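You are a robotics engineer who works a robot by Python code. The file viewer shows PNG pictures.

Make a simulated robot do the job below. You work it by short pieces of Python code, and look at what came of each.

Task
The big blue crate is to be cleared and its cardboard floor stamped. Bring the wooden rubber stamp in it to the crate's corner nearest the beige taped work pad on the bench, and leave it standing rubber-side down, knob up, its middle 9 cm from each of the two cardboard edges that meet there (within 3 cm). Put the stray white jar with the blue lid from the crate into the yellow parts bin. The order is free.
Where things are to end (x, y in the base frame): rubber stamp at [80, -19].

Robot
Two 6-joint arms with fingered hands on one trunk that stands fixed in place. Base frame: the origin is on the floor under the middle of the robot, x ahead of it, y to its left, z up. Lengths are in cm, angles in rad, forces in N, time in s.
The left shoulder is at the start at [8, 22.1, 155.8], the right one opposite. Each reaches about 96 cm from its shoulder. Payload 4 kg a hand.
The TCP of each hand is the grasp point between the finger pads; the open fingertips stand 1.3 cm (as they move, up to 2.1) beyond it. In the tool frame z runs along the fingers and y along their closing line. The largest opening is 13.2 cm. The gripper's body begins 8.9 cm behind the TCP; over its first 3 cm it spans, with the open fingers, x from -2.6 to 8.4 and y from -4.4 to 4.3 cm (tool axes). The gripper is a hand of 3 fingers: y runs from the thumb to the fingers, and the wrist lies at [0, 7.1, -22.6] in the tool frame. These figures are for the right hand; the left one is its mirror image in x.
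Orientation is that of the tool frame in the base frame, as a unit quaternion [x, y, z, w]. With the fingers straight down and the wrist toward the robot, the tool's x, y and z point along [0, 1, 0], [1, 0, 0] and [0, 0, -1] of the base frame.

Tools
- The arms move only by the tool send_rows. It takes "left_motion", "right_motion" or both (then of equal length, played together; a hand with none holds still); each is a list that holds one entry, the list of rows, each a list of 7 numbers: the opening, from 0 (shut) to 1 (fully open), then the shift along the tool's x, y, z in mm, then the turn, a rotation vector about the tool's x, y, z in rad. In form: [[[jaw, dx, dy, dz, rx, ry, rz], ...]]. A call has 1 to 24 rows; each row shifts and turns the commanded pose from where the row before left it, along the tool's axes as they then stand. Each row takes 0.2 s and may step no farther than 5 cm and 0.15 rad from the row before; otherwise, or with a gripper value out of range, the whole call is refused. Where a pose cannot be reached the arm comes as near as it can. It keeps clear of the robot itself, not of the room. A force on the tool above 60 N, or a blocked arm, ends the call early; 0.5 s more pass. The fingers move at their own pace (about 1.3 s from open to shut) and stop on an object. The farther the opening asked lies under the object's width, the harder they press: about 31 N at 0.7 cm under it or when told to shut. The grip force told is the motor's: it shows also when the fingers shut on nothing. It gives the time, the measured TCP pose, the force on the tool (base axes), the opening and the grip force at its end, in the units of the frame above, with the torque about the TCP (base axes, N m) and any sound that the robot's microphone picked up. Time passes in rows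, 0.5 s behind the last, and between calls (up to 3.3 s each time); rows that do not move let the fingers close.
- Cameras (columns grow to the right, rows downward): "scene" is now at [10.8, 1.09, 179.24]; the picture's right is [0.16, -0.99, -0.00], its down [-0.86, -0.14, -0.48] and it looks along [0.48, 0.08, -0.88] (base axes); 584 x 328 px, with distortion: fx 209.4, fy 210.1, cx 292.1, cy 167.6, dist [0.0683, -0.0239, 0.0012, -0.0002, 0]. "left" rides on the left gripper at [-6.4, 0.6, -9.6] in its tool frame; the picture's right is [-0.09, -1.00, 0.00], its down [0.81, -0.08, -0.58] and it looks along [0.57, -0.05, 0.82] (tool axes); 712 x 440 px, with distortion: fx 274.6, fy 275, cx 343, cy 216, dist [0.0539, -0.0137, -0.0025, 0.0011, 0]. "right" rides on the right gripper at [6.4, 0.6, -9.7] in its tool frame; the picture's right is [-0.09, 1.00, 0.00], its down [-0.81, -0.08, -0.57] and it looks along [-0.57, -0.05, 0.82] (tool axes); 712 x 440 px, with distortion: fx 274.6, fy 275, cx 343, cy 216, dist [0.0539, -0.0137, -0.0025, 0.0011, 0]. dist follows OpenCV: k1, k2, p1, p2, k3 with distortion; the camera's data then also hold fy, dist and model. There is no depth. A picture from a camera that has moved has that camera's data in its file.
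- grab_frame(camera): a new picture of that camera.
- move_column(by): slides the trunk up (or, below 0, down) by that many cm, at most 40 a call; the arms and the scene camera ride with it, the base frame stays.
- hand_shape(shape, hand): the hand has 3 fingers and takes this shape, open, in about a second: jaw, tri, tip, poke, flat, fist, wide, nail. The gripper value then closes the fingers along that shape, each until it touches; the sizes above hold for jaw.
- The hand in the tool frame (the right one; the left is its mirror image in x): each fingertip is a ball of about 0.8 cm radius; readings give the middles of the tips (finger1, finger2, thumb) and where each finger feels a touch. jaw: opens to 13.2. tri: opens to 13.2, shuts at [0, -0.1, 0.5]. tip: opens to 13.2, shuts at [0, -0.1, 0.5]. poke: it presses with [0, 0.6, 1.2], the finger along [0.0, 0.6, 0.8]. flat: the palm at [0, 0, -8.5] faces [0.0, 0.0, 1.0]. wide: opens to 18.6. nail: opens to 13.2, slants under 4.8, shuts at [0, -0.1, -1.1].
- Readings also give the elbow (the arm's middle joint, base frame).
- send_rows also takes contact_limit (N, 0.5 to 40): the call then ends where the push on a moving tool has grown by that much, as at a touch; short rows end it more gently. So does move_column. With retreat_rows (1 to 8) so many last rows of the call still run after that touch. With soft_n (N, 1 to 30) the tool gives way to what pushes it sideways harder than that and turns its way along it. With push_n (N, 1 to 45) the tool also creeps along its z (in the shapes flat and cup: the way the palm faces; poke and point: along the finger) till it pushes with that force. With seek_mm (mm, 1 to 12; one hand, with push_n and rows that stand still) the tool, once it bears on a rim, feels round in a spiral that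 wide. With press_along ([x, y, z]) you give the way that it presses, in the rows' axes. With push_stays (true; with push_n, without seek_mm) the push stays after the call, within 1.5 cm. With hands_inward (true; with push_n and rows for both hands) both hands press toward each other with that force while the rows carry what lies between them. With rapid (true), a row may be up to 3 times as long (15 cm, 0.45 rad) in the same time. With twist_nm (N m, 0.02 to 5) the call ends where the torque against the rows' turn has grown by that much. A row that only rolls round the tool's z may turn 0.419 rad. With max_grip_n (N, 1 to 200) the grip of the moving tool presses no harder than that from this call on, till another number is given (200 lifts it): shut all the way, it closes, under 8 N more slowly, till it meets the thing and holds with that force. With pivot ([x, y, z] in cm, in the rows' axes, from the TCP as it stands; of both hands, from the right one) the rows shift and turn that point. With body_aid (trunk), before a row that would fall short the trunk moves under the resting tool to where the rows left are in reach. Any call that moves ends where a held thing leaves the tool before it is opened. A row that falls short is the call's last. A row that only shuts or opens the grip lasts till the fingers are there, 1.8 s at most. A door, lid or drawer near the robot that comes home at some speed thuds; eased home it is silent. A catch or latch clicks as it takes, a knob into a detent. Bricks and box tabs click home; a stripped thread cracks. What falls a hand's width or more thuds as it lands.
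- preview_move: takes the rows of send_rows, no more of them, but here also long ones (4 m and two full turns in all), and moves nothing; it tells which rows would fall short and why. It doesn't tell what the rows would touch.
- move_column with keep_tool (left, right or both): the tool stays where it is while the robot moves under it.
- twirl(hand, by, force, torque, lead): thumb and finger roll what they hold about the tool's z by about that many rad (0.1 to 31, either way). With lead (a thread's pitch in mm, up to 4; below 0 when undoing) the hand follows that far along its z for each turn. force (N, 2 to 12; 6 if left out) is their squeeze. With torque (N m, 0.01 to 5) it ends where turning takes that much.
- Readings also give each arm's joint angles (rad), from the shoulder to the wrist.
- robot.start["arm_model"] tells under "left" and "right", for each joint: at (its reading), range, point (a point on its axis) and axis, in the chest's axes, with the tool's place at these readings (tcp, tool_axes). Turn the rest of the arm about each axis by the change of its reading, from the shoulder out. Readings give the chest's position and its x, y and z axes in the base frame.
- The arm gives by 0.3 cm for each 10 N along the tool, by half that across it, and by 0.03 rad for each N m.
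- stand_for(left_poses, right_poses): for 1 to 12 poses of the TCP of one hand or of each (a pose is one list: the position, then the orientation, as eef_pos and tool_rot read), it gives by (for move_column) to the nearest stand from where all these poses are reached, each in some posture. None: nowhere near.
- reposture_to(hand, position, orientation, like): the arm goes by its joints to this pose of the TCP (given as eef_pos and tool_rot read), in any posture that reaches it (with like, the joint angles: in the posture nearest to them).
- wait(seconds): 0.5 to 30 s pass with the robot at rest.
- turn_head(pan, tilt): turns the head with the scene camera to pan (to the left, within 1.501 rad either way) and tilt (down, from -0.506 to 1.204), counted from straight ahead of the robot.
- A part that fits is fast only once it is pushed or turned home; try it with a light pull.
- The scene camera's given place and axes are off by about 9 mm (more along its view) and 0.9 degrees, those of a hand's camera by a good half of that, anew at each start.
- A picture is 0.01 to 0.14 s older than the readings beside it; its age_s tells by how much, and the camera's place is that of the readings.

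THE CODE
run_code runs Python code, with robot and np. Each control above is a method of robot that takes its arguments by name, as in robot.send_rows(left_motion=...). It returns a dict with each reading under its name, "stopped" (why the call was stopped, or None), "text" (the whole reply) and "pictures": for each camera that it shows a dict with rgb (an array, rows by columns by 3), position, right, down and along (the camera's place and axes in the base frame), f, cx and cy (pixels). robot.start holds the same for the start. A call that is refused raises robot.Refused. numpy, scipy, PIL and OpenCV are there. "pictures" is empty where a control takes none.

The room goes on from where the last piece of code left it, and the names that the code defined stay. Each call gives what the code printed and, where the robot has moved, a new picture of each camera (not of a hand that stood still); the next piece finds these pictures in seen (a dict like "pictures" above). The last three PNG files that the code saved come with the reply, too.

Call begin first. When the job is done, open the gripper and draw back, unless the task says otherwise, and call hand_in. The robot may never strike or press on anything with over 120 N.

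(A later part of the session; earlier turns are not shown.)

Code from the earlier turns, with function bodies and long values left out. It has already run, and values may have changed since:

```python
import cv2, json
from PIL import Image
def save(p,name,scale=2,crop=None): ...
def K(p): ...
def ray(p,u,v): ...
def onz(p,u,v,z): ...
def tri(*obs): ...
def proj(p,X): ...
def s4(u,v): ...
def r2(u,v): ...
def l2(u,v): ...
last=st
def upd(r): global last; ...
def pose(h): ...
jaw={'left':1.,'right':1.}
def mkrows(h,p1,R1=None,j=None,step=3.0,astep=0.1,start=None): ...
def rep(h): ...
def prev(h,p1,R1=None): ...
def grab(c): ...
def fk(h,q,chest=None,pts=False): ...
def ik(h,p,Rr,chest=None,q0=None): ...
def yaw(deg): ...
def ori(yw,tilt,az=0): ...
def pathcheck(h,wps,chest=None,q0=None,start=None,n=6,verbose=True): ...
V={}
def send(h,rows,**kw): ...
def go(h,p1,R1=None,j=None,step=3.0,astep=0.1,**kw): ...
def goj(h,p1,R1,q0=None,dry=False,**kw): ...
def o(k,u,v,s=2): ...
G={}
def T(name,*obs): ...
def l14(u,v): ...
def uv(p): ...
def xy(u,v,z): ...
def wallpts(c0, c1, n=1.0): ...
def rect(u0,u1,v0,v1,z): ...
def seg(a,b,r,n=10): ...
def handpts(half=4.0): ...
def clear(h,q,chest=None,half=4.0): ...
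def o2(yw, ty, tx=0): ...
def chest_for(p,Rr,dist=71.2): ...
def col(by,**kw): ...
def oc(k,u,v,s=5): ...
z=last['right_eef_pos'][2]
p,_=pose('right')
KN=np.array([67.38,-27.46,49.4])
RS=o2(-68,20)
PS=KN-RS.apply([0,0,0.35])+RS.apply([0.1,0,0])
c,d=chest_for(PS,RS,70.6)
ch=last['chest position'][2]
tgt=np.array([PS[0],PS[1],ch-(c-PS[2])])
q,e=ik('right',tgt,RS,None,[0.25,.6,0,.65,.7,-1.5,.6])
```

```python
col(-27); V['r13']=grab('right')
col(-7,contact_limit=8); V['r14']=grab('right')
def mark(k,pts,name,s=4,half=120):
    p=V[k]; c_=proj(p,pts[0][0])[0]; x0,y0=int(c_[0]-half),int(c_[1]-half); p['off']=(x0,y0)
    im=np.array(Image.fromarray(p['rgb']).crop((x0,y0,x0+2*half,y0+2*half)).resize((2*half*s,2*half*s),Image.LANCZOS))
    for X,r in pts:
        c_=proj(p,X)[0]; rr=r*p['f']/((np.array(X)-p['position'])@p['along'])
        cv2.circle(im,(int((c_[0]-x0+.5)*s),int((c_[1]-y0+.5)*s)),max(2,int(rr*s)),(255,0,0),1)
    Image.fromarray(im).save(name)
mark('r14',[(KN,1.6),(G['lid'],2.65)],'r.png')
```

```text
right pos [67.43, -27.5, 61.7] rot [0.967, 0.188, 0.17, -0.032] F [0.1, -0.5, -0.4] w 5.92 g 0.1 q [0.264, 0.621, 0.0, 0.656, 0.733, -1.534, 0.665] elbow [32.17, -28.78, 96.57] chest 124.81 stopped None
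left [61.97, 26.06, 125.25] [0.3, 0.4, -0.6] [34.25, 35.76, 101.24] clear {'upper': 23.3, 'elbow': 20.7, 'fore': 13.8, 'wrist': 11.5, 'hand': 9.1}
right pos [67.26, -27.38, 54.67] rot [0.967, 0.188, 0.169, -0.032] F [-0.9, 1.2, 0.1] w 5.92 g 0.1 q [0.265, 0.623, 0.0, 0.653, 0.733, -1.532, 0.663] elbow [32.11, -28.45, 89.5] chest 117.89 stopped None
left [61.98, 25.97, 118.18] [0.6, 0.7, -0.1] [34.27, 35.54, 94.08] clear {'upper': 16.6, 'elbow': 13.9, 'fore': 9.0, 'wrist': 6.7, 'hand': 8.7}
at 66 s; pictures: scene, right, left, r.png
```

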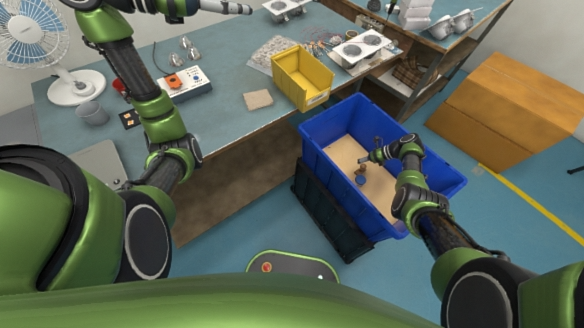

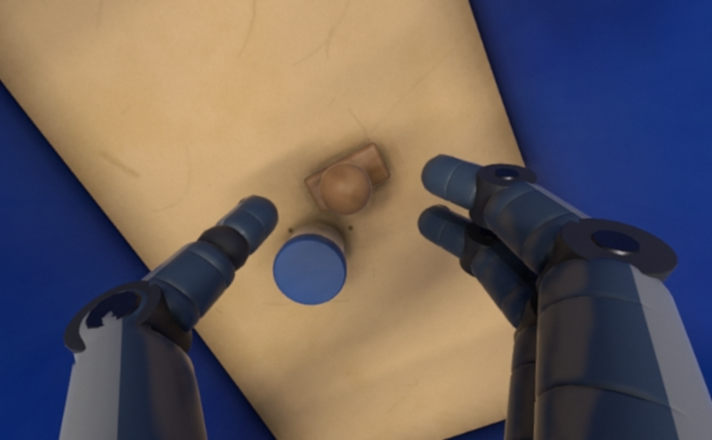

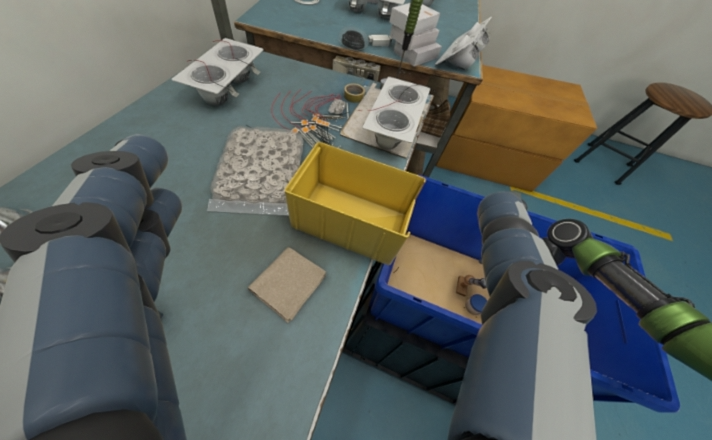

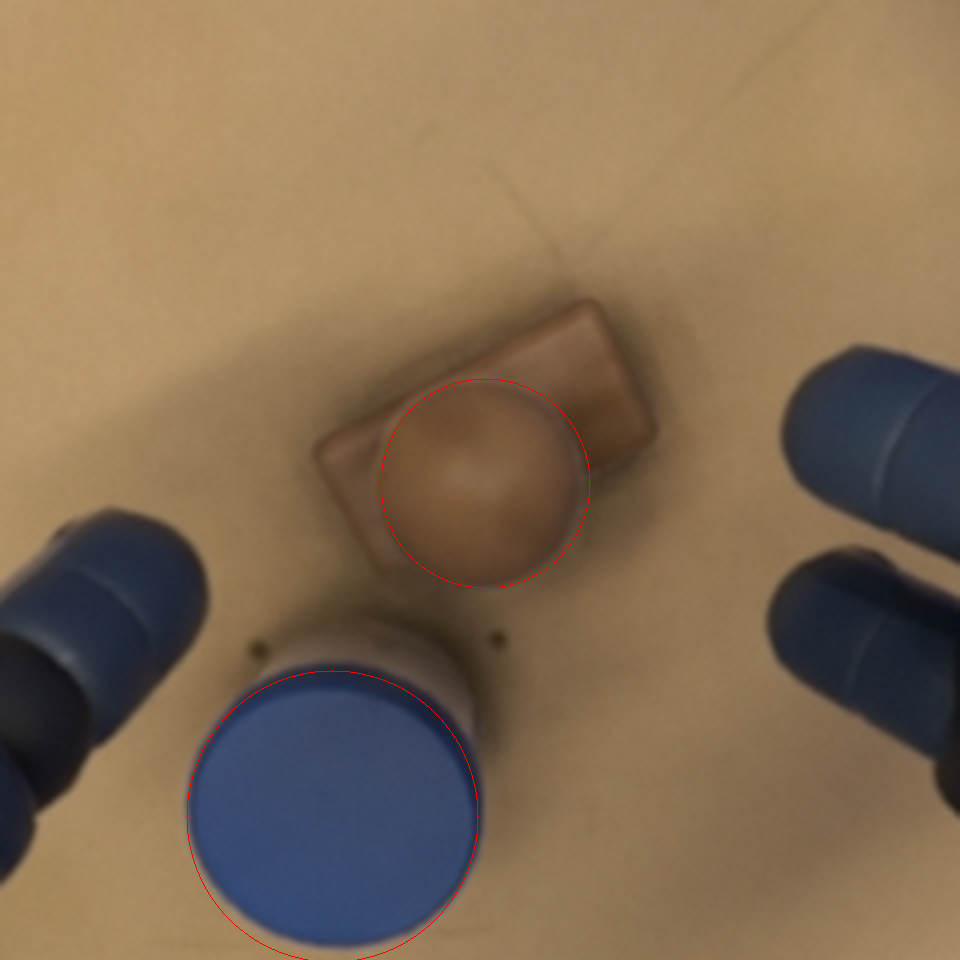

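```python
col(PS[2]-last['right_eef_pos'][2],contact_limit=6)
go('right',PS,RS,step=.5,contact_limit=6)
V['r15']=grab('right'); mark('r15',[(KN,1.6)],'r.png',3,160)
p,Rr=pose('right'); print(Rr.inv().apply(KN-p), last['right_fingertips'])
```

```text
right pos [67.28, -27.39, 49.73] rot [0.967, 0.188, 0.169, -0.032] F [-0.2, -0.4, 0.6] w 5.92 g 0.1 q [0.265, 0.627, 0.0, 0.644, 0.733, -1.529, 0.66] elbow [32.1, -28.59, 85.06] chest 113.13 stopped None
left [62.0, 26.04, 113.31] [0.6, 0.4, -0.5] [33.68, 35.29, 89.25] clear {'upper': 12.0, 'elbow': 9.2, 'fore': 5.7, 'wrist': 4.8, 'hand': 7.0}
right pos [67.48, -27.48, 49.66] rot [0.967, 0.188, 0.169, -0.032] F [-0.6, -0.2, 0.0] w 5.92 g 0.1 q [0.265, 0.632, 0.0, 0.634, 0.733, -1.527, 0.658] elbow [32.28, -28.6, 85.05] chest 113.13 stopped None
[-0.17 -0.06  0.22] [[1.26, 3.72, 0.54], [-1.19, 3.68, 0.55], [-0.08, -3.94, 0.37]]
at 71 s; pictures: scene, right, left, r.png
```

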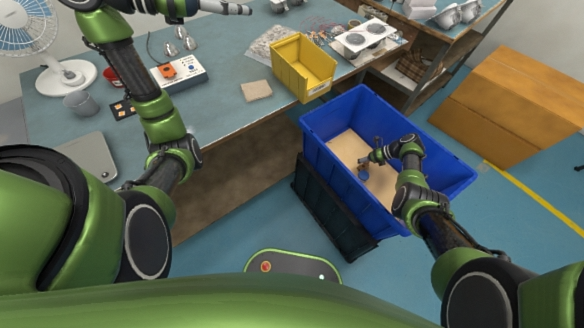

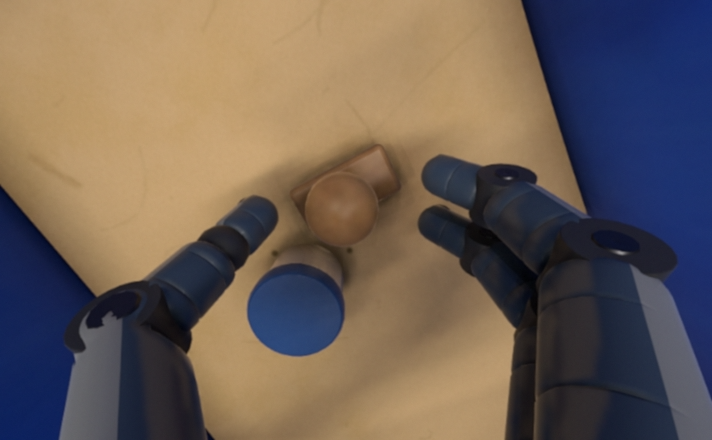

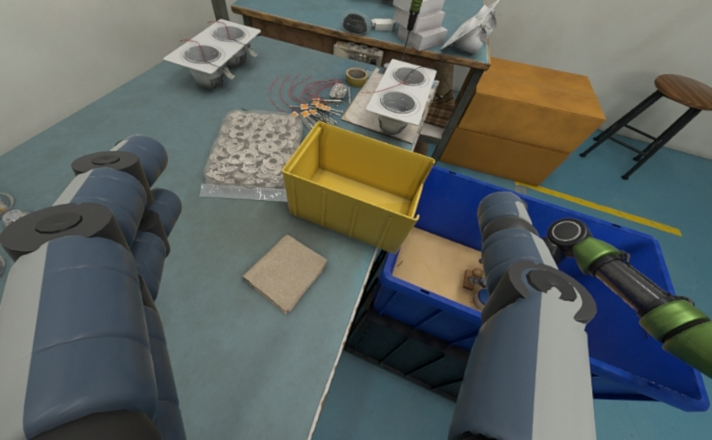

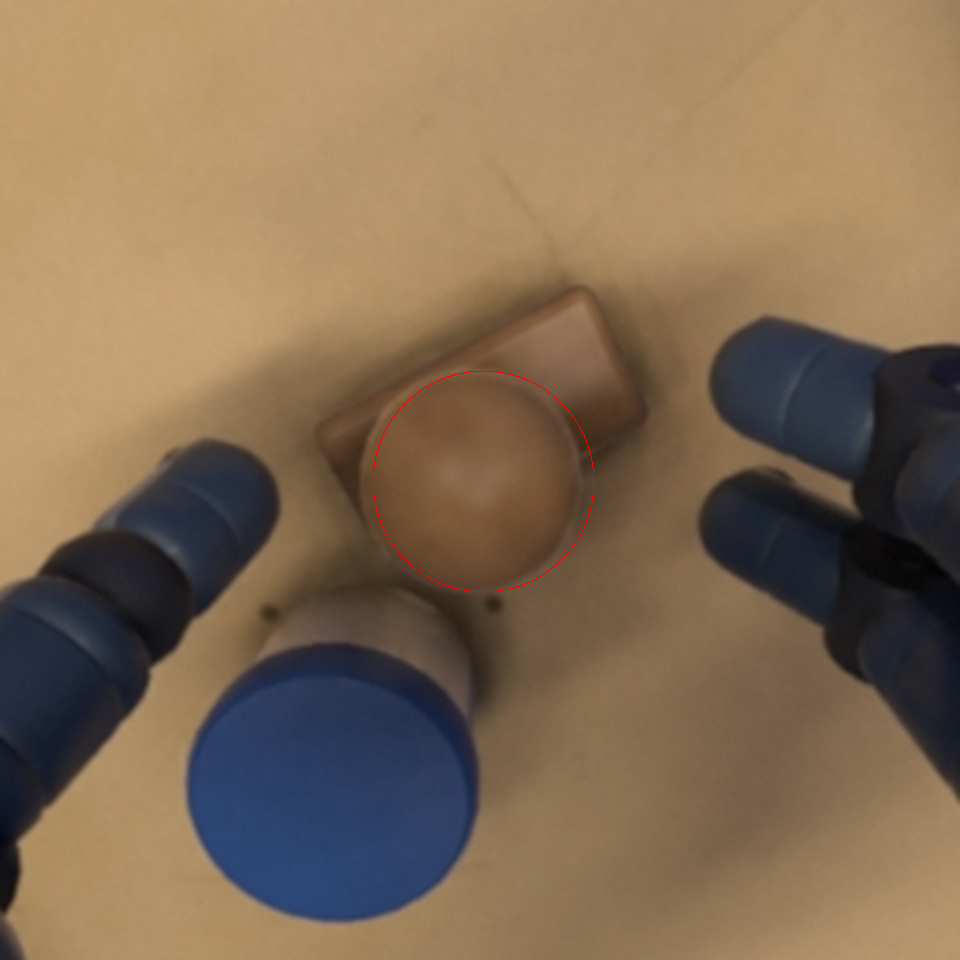

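```python
r=send('right',[[.45,-1.0,-3,0,0,0,0]])
r=send('right',[[0,0,0,0,0,0,0]]*3,max_grip_n=12); jaw['right']=0
print(r['text'])
```

```text
time: 74.1
left_eef_pos: [62.0, 26.04, 113.29]
left_tool_rot: [0.178, 0.8, -0.124, 0.559]
left_contact_force: [-0.2, 0.4, 0.4]
left_mean force: [-0.01, -0.1, -0.03]
left_torque: [0.0, 0.02, -0.01]
left_grip_width: 13.22
left_grasp_force: 0.0
left_shape: jaw
left_fingertips: [[-1.2, 7.37, 0.55], [1.17, 7.41, 0.5], [0.06, -7.56, 0.39]]
left_joint angles: [0.476, 0.785, 0.0, 2.084, 1.566, -1.847, 1.517]
left_elbow: [33.73, 35.39, 89.26]
right_eef_pos: [67.29, -27.36, 49.66]
right_tool_rot: [0.967, 0.188, 0.169, -0.032]
right_contact_force: [-0.1, 1.4, 1.3]
right_mean force: [0.04, -0.11, 0.08]
right_torque: [-0.04, 0.0, 0.01]
right_grip_width: 2.28
right_grasp_force: 8.2
right_shape: jaw
right_fingertips: [[1.19, 1.84, 0.54], [-1.22, 2.11, 0.51], [-0.06, -1.95, 0.44]]
right_touch: [[0.76, 1.23, 0.48], [-0.96, 1.5, 0.71], [-0.09, -1.25, 0.53]]
right_joint angles: [0.262, 0.623, 0.0, 0.651, 0.733, -1.529, 0.665]
right_elbow: [32.17, -28.6, 84.53]
right joints allow a turn about the tool's z of: [1.92, -4.014]
trunk travel left (down, up): [-38.2, 45.8]
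chest position: [0.39, 0.02, 113.13]
chest axes: [[1.0, 0.0, -0.0032], [0.0, 1.0, -0.0003], [0.0032, 0.0003, 1.0]]
head pan, tilt: [0.159, 1.061]
at 74 s; pictures: scene, right
```

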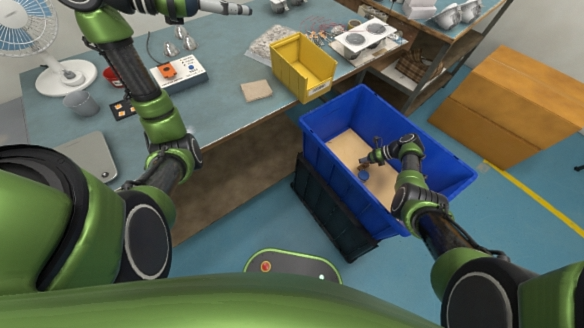

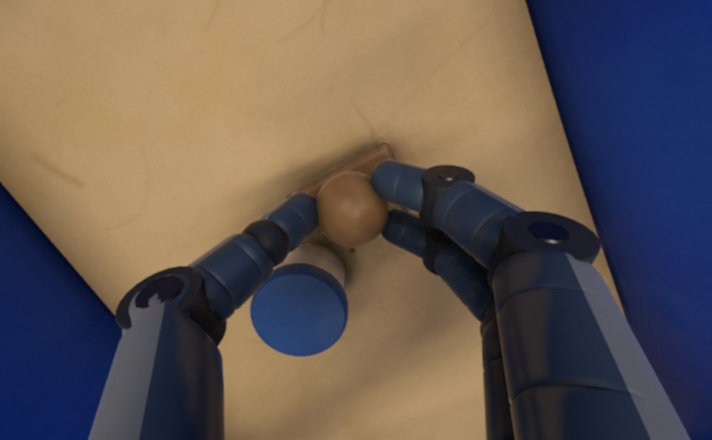

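```python
ZS=last['right_eef_pos'][2]
col(7)
print(last.get('right_touch'),last['right_fingertips'])
V['r16']=grab('right'); save(V['r16'],'r.png',4,(240,100,480,320))
RG=o2(-108,20); PG=np.array([79.8,-19.5,ZS])
c,d=chest_for(PG,RG,71.2); ch=last['chest position'][2]
tgt=np.array([PG[0],PG[1],ch-(c-PG[2])]); print(c,d,tgt)
q=pathcheck('right',[(tgt,RG)]); print(clear('right',q,c,3),clear('right',q,None,3))
prev('right',tgt,RG)
```

```text
right pos [67.31, -27.21, 56.68] rot [0.967, 0.188, 0.169, -0.032] F [0.9, -0.5, -0.8] w 2.21 g 8.6 q [0.262, 0.616, 0.0, 0.667, 0.733, -1.538, 0.672] elbow [31.95, -28.49, 91.42] chest 119.61 stopped None
left [62.1, 26.05, 120.03] [0.8, -0.1, 0.2] [34.16, 35.72, 96.2] clear {'upper': 18.2, 'elbow': 15.4, 'fore': 10.3, 'wrist': 8.0, 'hand': 9.3}
[[0.81, 1.2, 0.53], [-0.98, 1.47, 0.73], [-0.13, -1.25, 0.44]] [[1.19, 1.66, 0.54], [-1.22, 2.11, 0.51], [-0.06, -1.95, 0.44]]
104.99978185328226 62.501551184194625 [ 79.8  -19.5   64.27]
[ 79.8  -19.5   64.27] [np.float64(0.0), np.float64(0.0), np.float64(0.0), np.float64(0.0), np.float64(0.0), np.float64(0.0)] [ 0.03  0.82  0.    0.52  0.73 -0.95  1.41] elb [ 37.82 -22.84  96.85] wr [ 70.27 -23.84  85.47]
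{'upper': 8.2, 'elbow': 6.5, 'fore': 3.4, 'wrist': 8.3, 'hand': 5.4} {'upper': 22.5, 'elbow': 21.1, 'fore': 17.3, 'wrist': 15.7, 'hand': 7.1}
every row is in reach
right fingertips at the last pose, as now bent (base frame): [[80.4, -21.7, 64.3], [78.2, -21.4, 63.5], [80.5, -17.8, 64.0]]
at 76 s; pictures: scene, right, left, r.png
```

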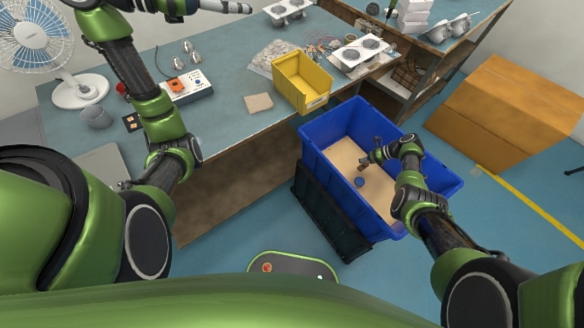

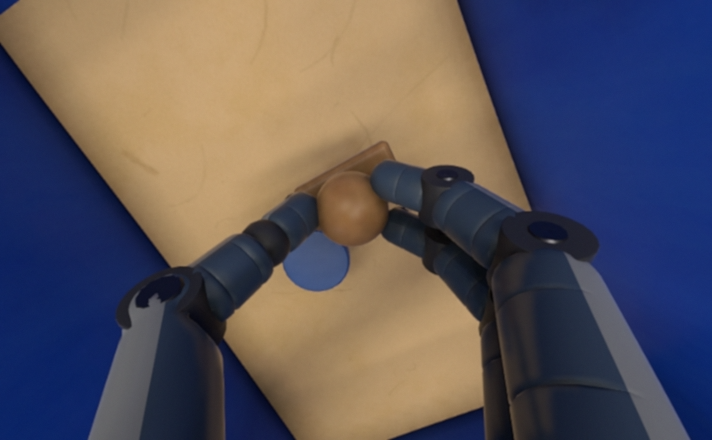

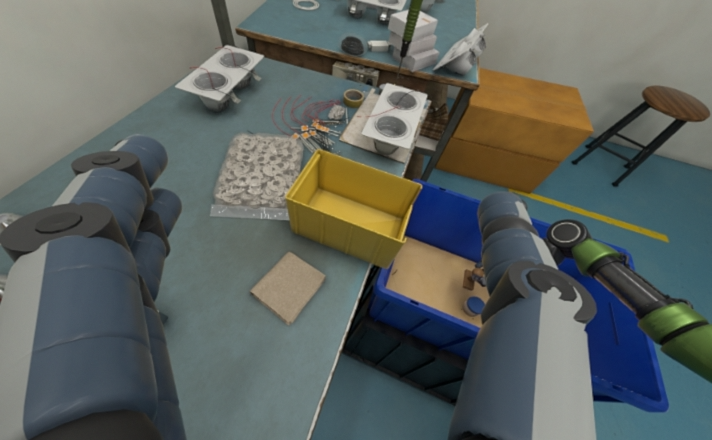

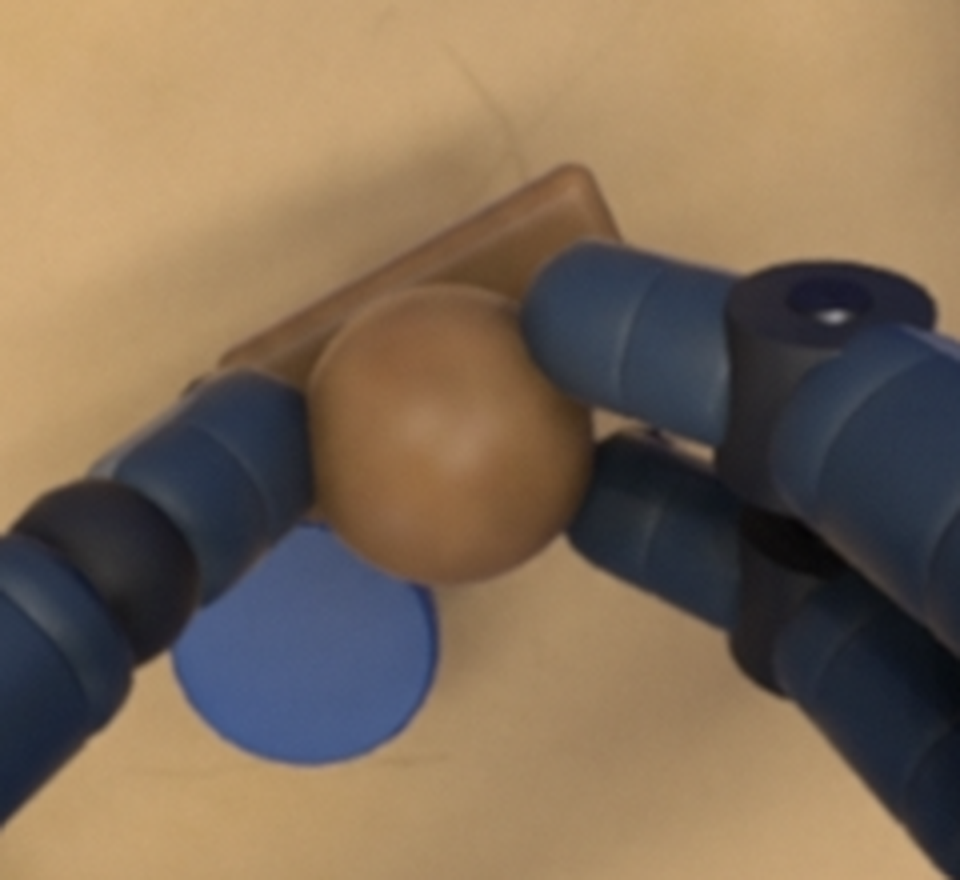

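```python
go('right',tgt,RG,step=1.0,astep=.05)
V['r17']=grab('right')
col(-8,contact_limit=6)
V['r18']=grab('right')
print(last.get('right_touch'))
save(V['r17'],'r17.png',2);save(V['r18'],'r18.png',2)
save(grab('scene'),'s.png',4,(280,80,520,300))
```

```text
right pos [79.66, -19.76, 64.32] rot [0.972, -0.152, 0.175, 0.025] F [-0.1, 0.3, -0.4] w 2.17 g 8.4 q [0.033, 0.766, 0.0, 0.63, 0.717, -0.984, 1.435] elbow [36.72, -22.97, 95.7] chest 119.61 stopped None
right pos [79.78, -19.61, 56.3] rot [0.972, -0.152, 0.177, 0.026] F [0.1, -0.4, 0.3] w 2.17 g 8.2 q [0.033, 0.773, 0.0, 0.609, 0.724, -0.972, 1.422] elbow [36.9, -22.86, 87.9] chest 112.06 stopped None
left [61.95, 25.99, 112.15] [0.4, -0.8, -0.7] [34.34, 35.53, 88.4] clear {'upper': 14.1, 'elbow': 12.1, 'fore': 8.9, 'wrist': 11.1, 'hand': 6.3}
[[0.78, 1.22, 0.46], [-1.01, 1.54, 0.68], [-0.09, -1.35, 0.59]]
at 85 s; pictures: scene, right, left, r17.png, r18.png, s.png
```

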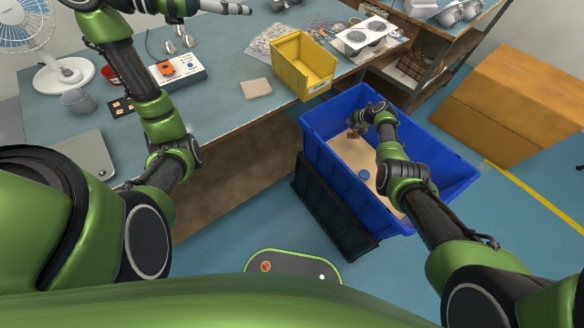

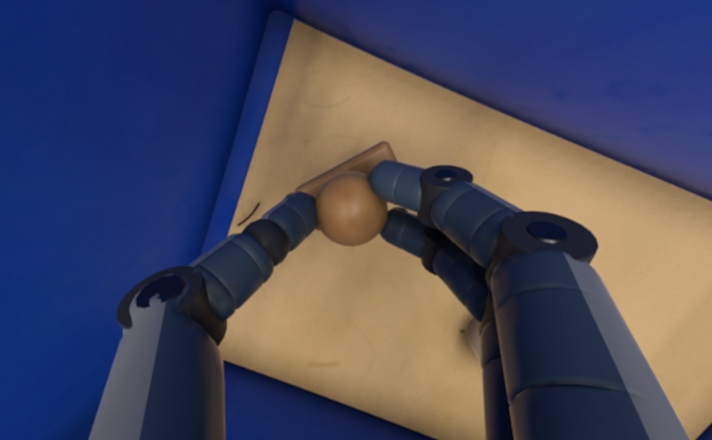

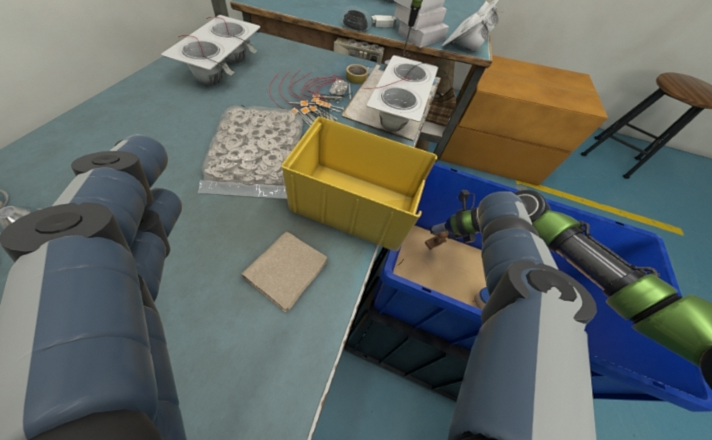

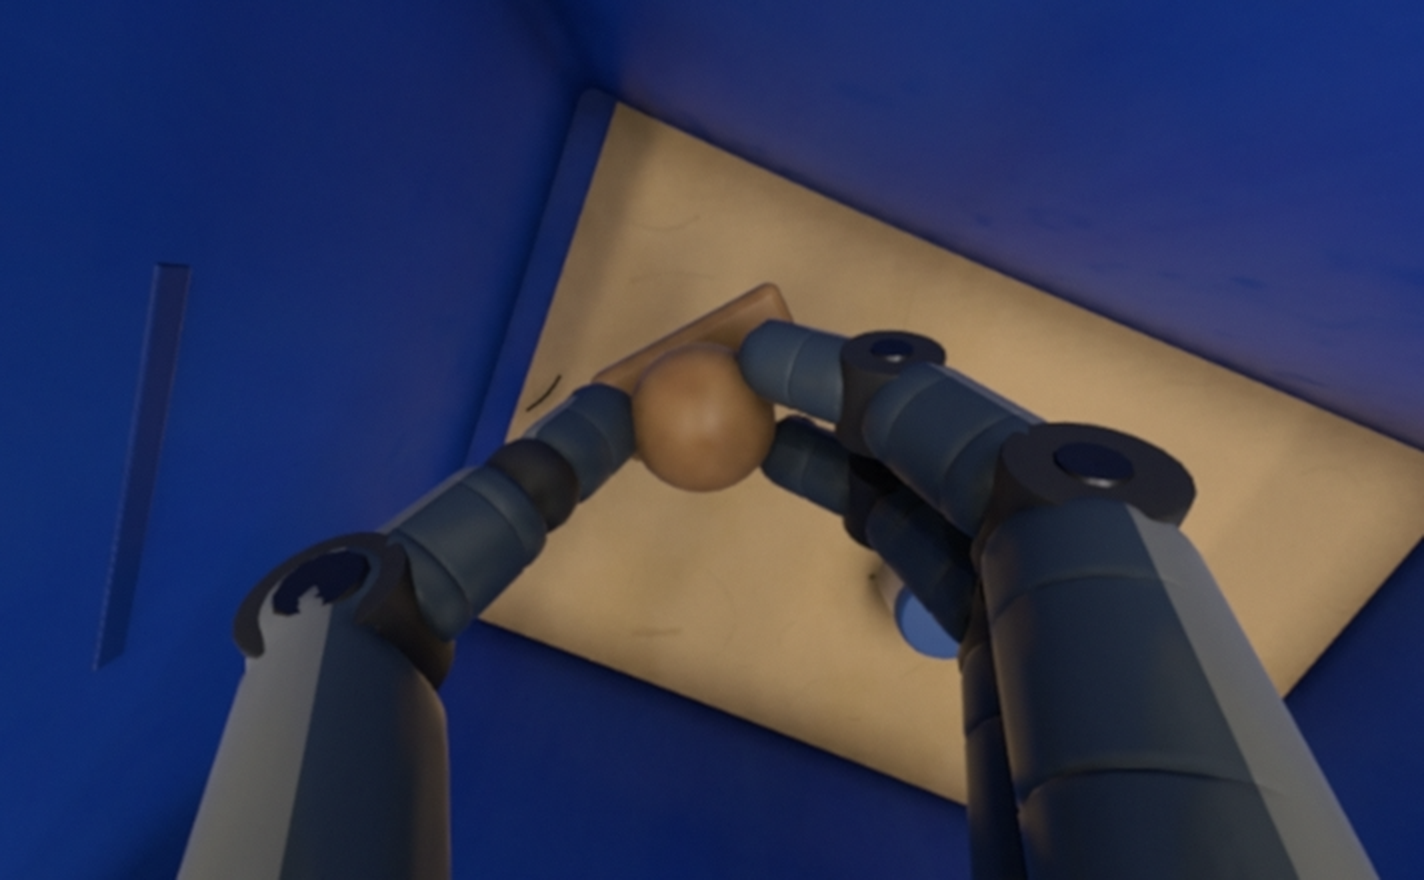

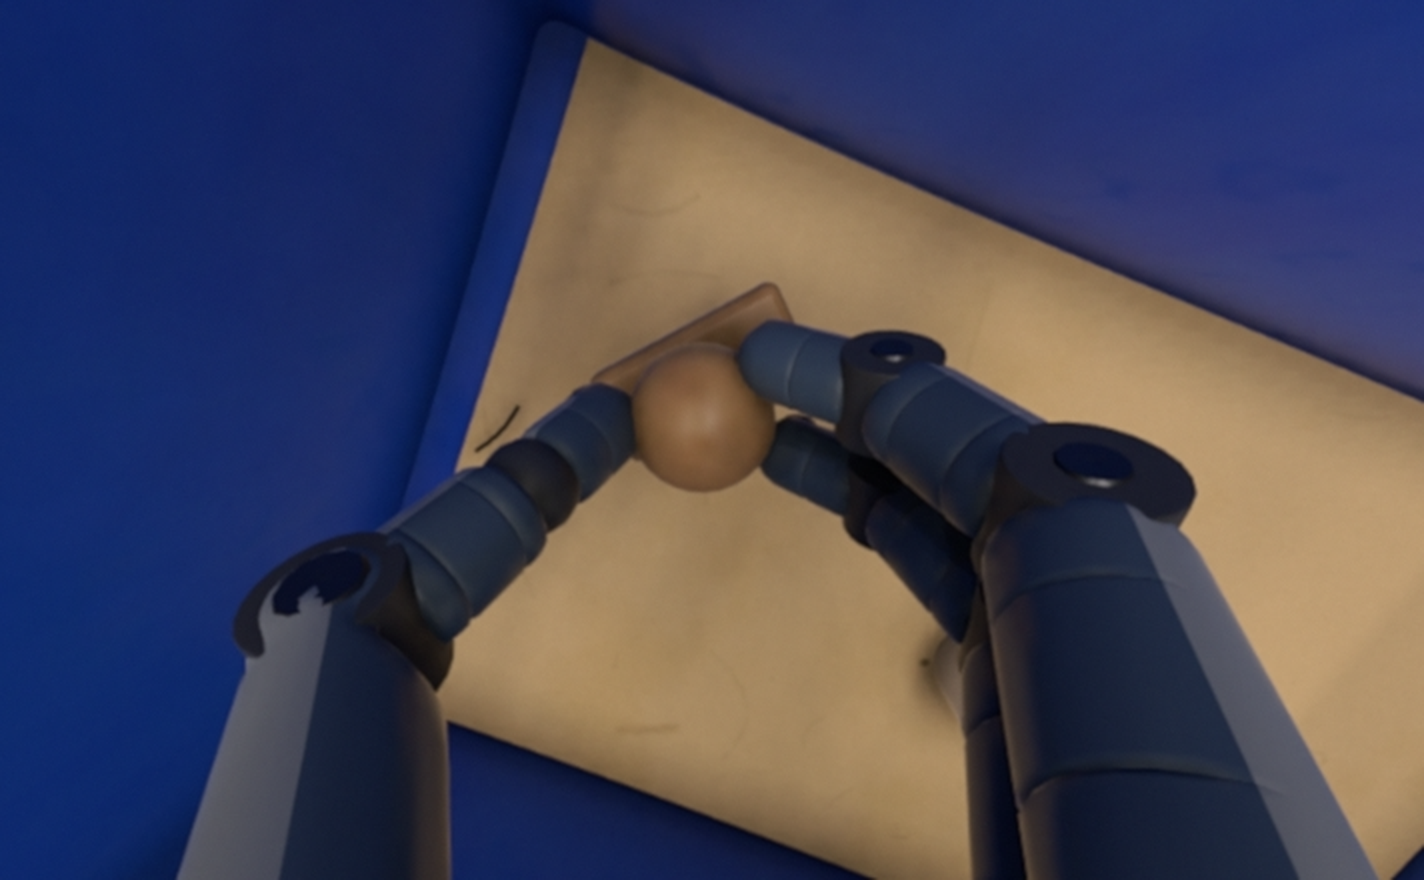

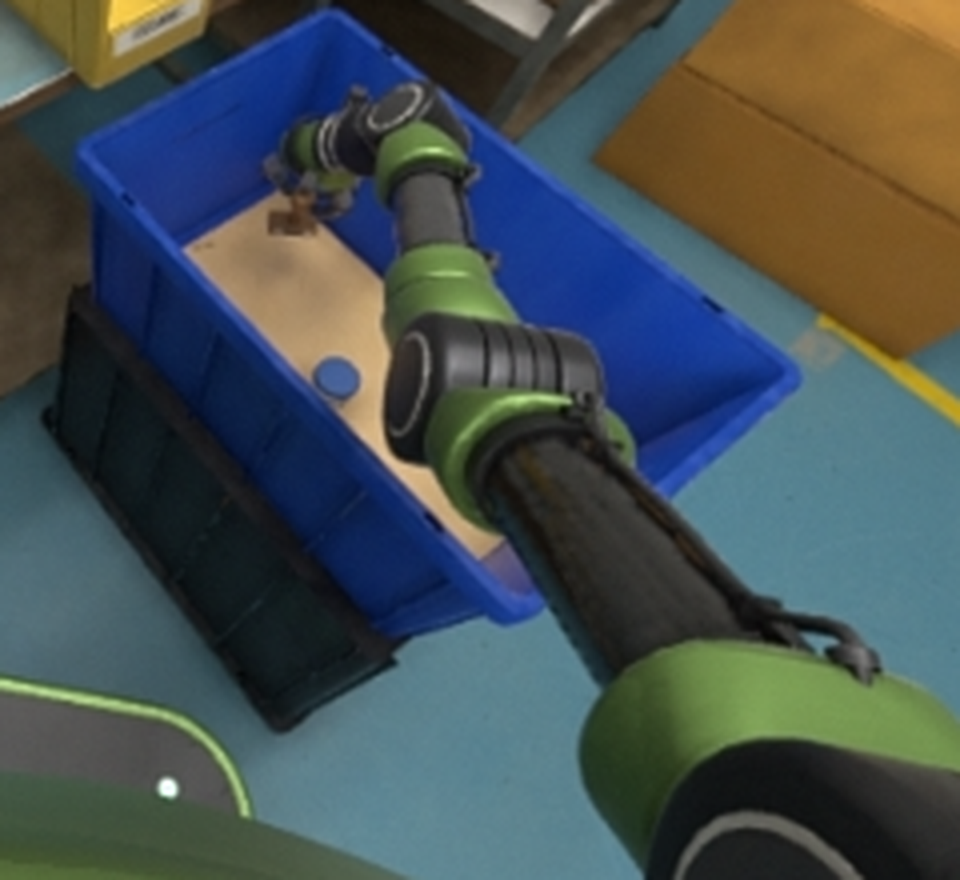

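```python
T('B2',o('r17',617,102),o('r18',588,38))
for zf in (42.5,43.0):
    Bc=onz(*o('r18',588,38),zf); e1=onz(*o('r18',455,468),zf)-Bc; e2=onz(*o('r18',1420,402),zf)-Bc
    e1/=np.linalg.norm(e1);e2/=np.linalg.norm(e2)
    print(Bc,e1,e2,e1@e2,Bc+9*e1+9*e2)
p,Rr=pose('right'); print('knob now',p+Rr.apply([-.1,.15,.3]))
```

```text
B2 [ 91.79 -20.27  44.18] [0.03, 0.03]
[ 92.49 -20.25  42.5 ] [-0.7   0.71  0.  ] [-0.71 -0.7   0.  ] -0.0024464601883900272 [ 79.78 -20.17  42.5 ]
[ 92.28 -20.26  43.  ] [-0.7   0.71  0.  ] [-0.71 -0.7   0.  ] -0.0024464601883906418 [ 79.57 -20.19  43.  ]
knob now [ 79.75 -19.76  55.98]
at 85 s; pictures: none, as the robot has not moved
```

```python
p,Rr=pose('right')
go('right',p+[0,0,-1.2],Rr,step=.5)
col(-3.6,contact_limit=5)
print(last['right_joint angles'])
```

```text
right pos [79.83, -19.81, 55.2] rot [0.972, -0.152, 0.177, 0.026] F [-0.8, 0.1, -1.3] w 2.17 g 8.1 q [0.033, 0.805, 0.0, 0.515, 0.754, -0.925, 1.37] elbow [37.53, -23.27, 88.84] chest 112.06 stopped None
right pos [79.8, -19.65, 51.67] rot [0.972, -0.154, 0.177, 0.025] F [0.1, -0.2, -1.1] w 2.24 g 8.1 q [0.033, 0.803, 0.0, 0.518, 0.754, -0.925, 1.372] elbow [37.76, -23.07, 84.79] chest 108.4 stopped None
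left [62.05, 26.07, 108.65] [-0.4, 0.5, -0.4] [33.92, 35.56, 84.54] clear {'upper': 11.1, 'elbow': 9.3, 'fore': 5.8, 'wrist': 9.2, 'hand': 6.0}
[0.033, 0.803, 0.0, 0.518, 0.754, -0.925, 1.372]
at 89 s; pictures: scene, right, left
```

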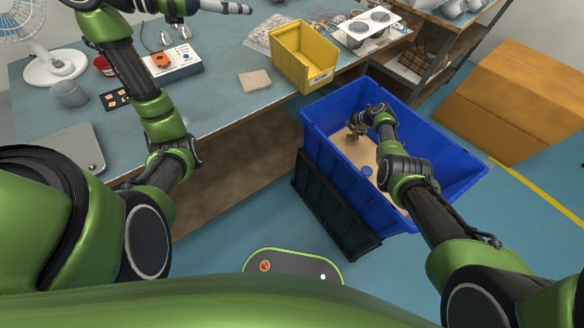

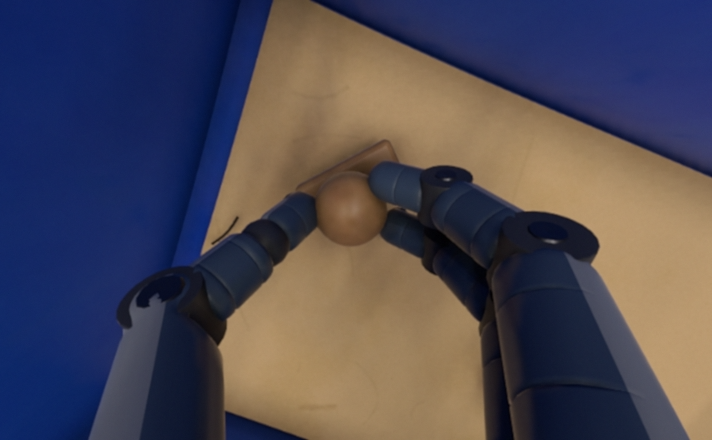

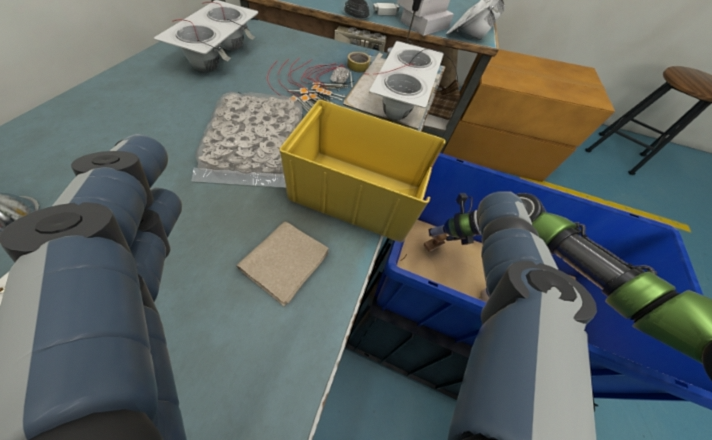

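```python
def meanF(h='right',t=.6):
    r=upd(robot.wait(seconds=t)); return np.array(r.get(h+'_mean force',r[h+'_contact_force']))
F0=meanF(t=1); print('F0',F0)
col(-1.4,contact_limit=4)
for i in range(6):
    F=meanF(); print(last['right_eef_pos'],F,last['right_joint angles'][3])
    if F[2]-F0[2]>1.5: break
    r=upd(robot.move_column(by=-0.3,contact_limit=4))
print(last['text'])
```

```text
F0 [-0.11  0.2  -0.56]
right pos [79.91, -19.7, 50.15] rot [0.972, -0.153, 0.175, 0.025] F [0.1, 0.9, -0.8] w 2.24 g 8.7 q [0.033, 0.808, 0.0, 0.508, 0.757, -0.923, 1.368] elbow [37.59, -22.88, 83.55] chest 106.93 stopped None
left [61.99, 25.96, 107.25] [0.4, 0.0, 0.6] [34.06, 35.45, 83.48] clear {'upper': 9.8, 'elbow': 8.0, 'fore': 4.5, 'wrist': 8.8, 'hand': 5.9}
[79.89, -19.72, 50.2] [0.18 0.09 0.26] 0.518
[79.76, -19.65, 49.97] [-0.35 -0.16 -0.38] 0.506
[79.74, -19.73, 49.7] [ 0.64 -0.29  2.59] 0.511
time: 95.9
left_eef_pos: [61.83, 26.09, 106.54]
left_tool_rot: [0.178, 0.8, -0.124, 0.559]
left_contact_force: [0.0, 0.9, 0.4]
left_mean force: [-0.11, -0.18, -0.12]
left_torque: [0.02, 0.01, 0.03]
left_grip_width: 13.22
left_grasp_force: 0.1
left_shape: jaw
left_fingertips: [[-1.2, 7.37, 0.55], [1.17, 7.41, 0.5], [0.06, -7.56, 0.39]]
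left_joint angles: [0.476, 0.785, 0.0, 2.084, 1.566, -1.847, 1.515]
left_elbow: [33.82, 35.42, 82.41]
right_eef_pos: [79.74, -19.73, 49.7]
right_tool_rot: [0.972, -0.153, 0.177, 0.025]
right_contact_force: [0.3, 0.1, 3.0]
right_mean force: [0.64, -0.29, 2.59]
right_torque: [0.04, 0.03, 0.01]
right_grip_width: 2.23
right_grasp_force: 11.8
right_shape: jaw
right_fingertips: [[1.14, 1.7, 0.54], [-1.16, 2.01, 0.51], [-0.06, -1.95, 0.44]]
right_touch: [[0.77, 1.2, 0.51], [-0.99, 1.48, 0.63], [-0.09, -1.36, 0.48]]
right_joint angles: [0.033, 0.806, 0.0, 0.511, 0.757, -0.923, 1.368]
right_elbow: [37.77, -23.03, 83.32]
trunk travel left (down, up): [-31.6, 52.4]
chest position: [0.33, 0.06, 106.48]
chest axes: [[1.0, 0.0, -0.0032], [0.0, 1.0, -0.0006], [0.0032, 0.0006, 1.0]]
head pan, tilt: [0.159, 1.061]
at 96 s; pictures: scene, right, left
```

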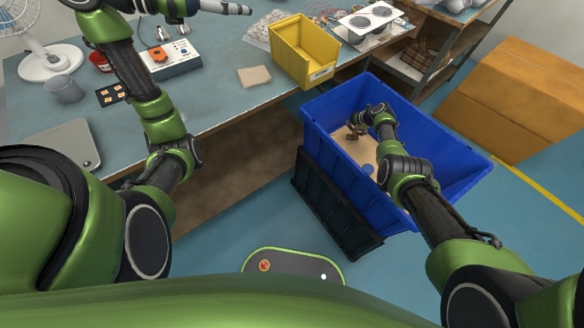

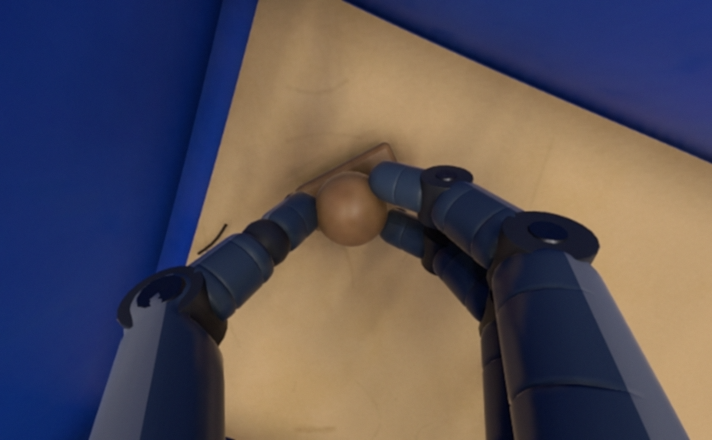

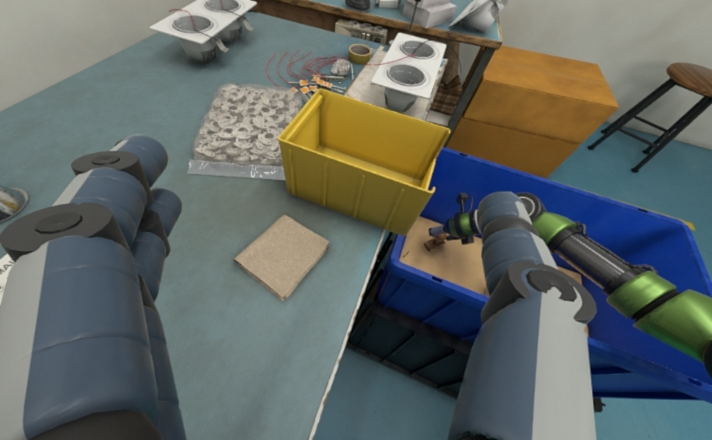

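```python
r=send('right',[[j,0,0,0,0,0,0] for j in (.17,.21,.25,.3,.36,.42,.45)]); jaw['right']=.45
rep('right'); V['r19']=grab('right')
col(8,contact_limit=6); V['r20']=grab('right')
save(V['r19'],'r19.png',2);save(V['r20'],'r20.png',2)
```

```text
right pos [79.65, -19.67, 49.66] rot [0.972, -0.153, 0.177, 0.026] F [-0.2, 0.1, -1.1] w 5.88 g 0.0 q [0.033, 0.801, 0.0, 0.52, 0.754, -0.927, 1.372] elbow [37.55, -23.09, 83.16] chest 106.48 stopped None
right pos [79.69, -19.64, 57.56] rot [0.972, -0.154, 0.176, 0.027] F [0.6, -0.1, 0.0] w 5.88 g 0.0 q [0.033, 0.794, 0.0, 0.536, 0.749, -0.934, 1.381] elbow [37.49, -22.95, 90.94] chest 114.22 stopped None
left [62.03, 26.05, 114.51] [-0.2, 0.0, 0.2] [34.04, 35.44, 90.81] clear {'upper': 16.6, 'elbow': 14.9, 'fore': 11.1, 'wrist': 11.7, 'hand': 6.4}
at 105 s; pictures: scene, right, left, r19.png, r20.png
```

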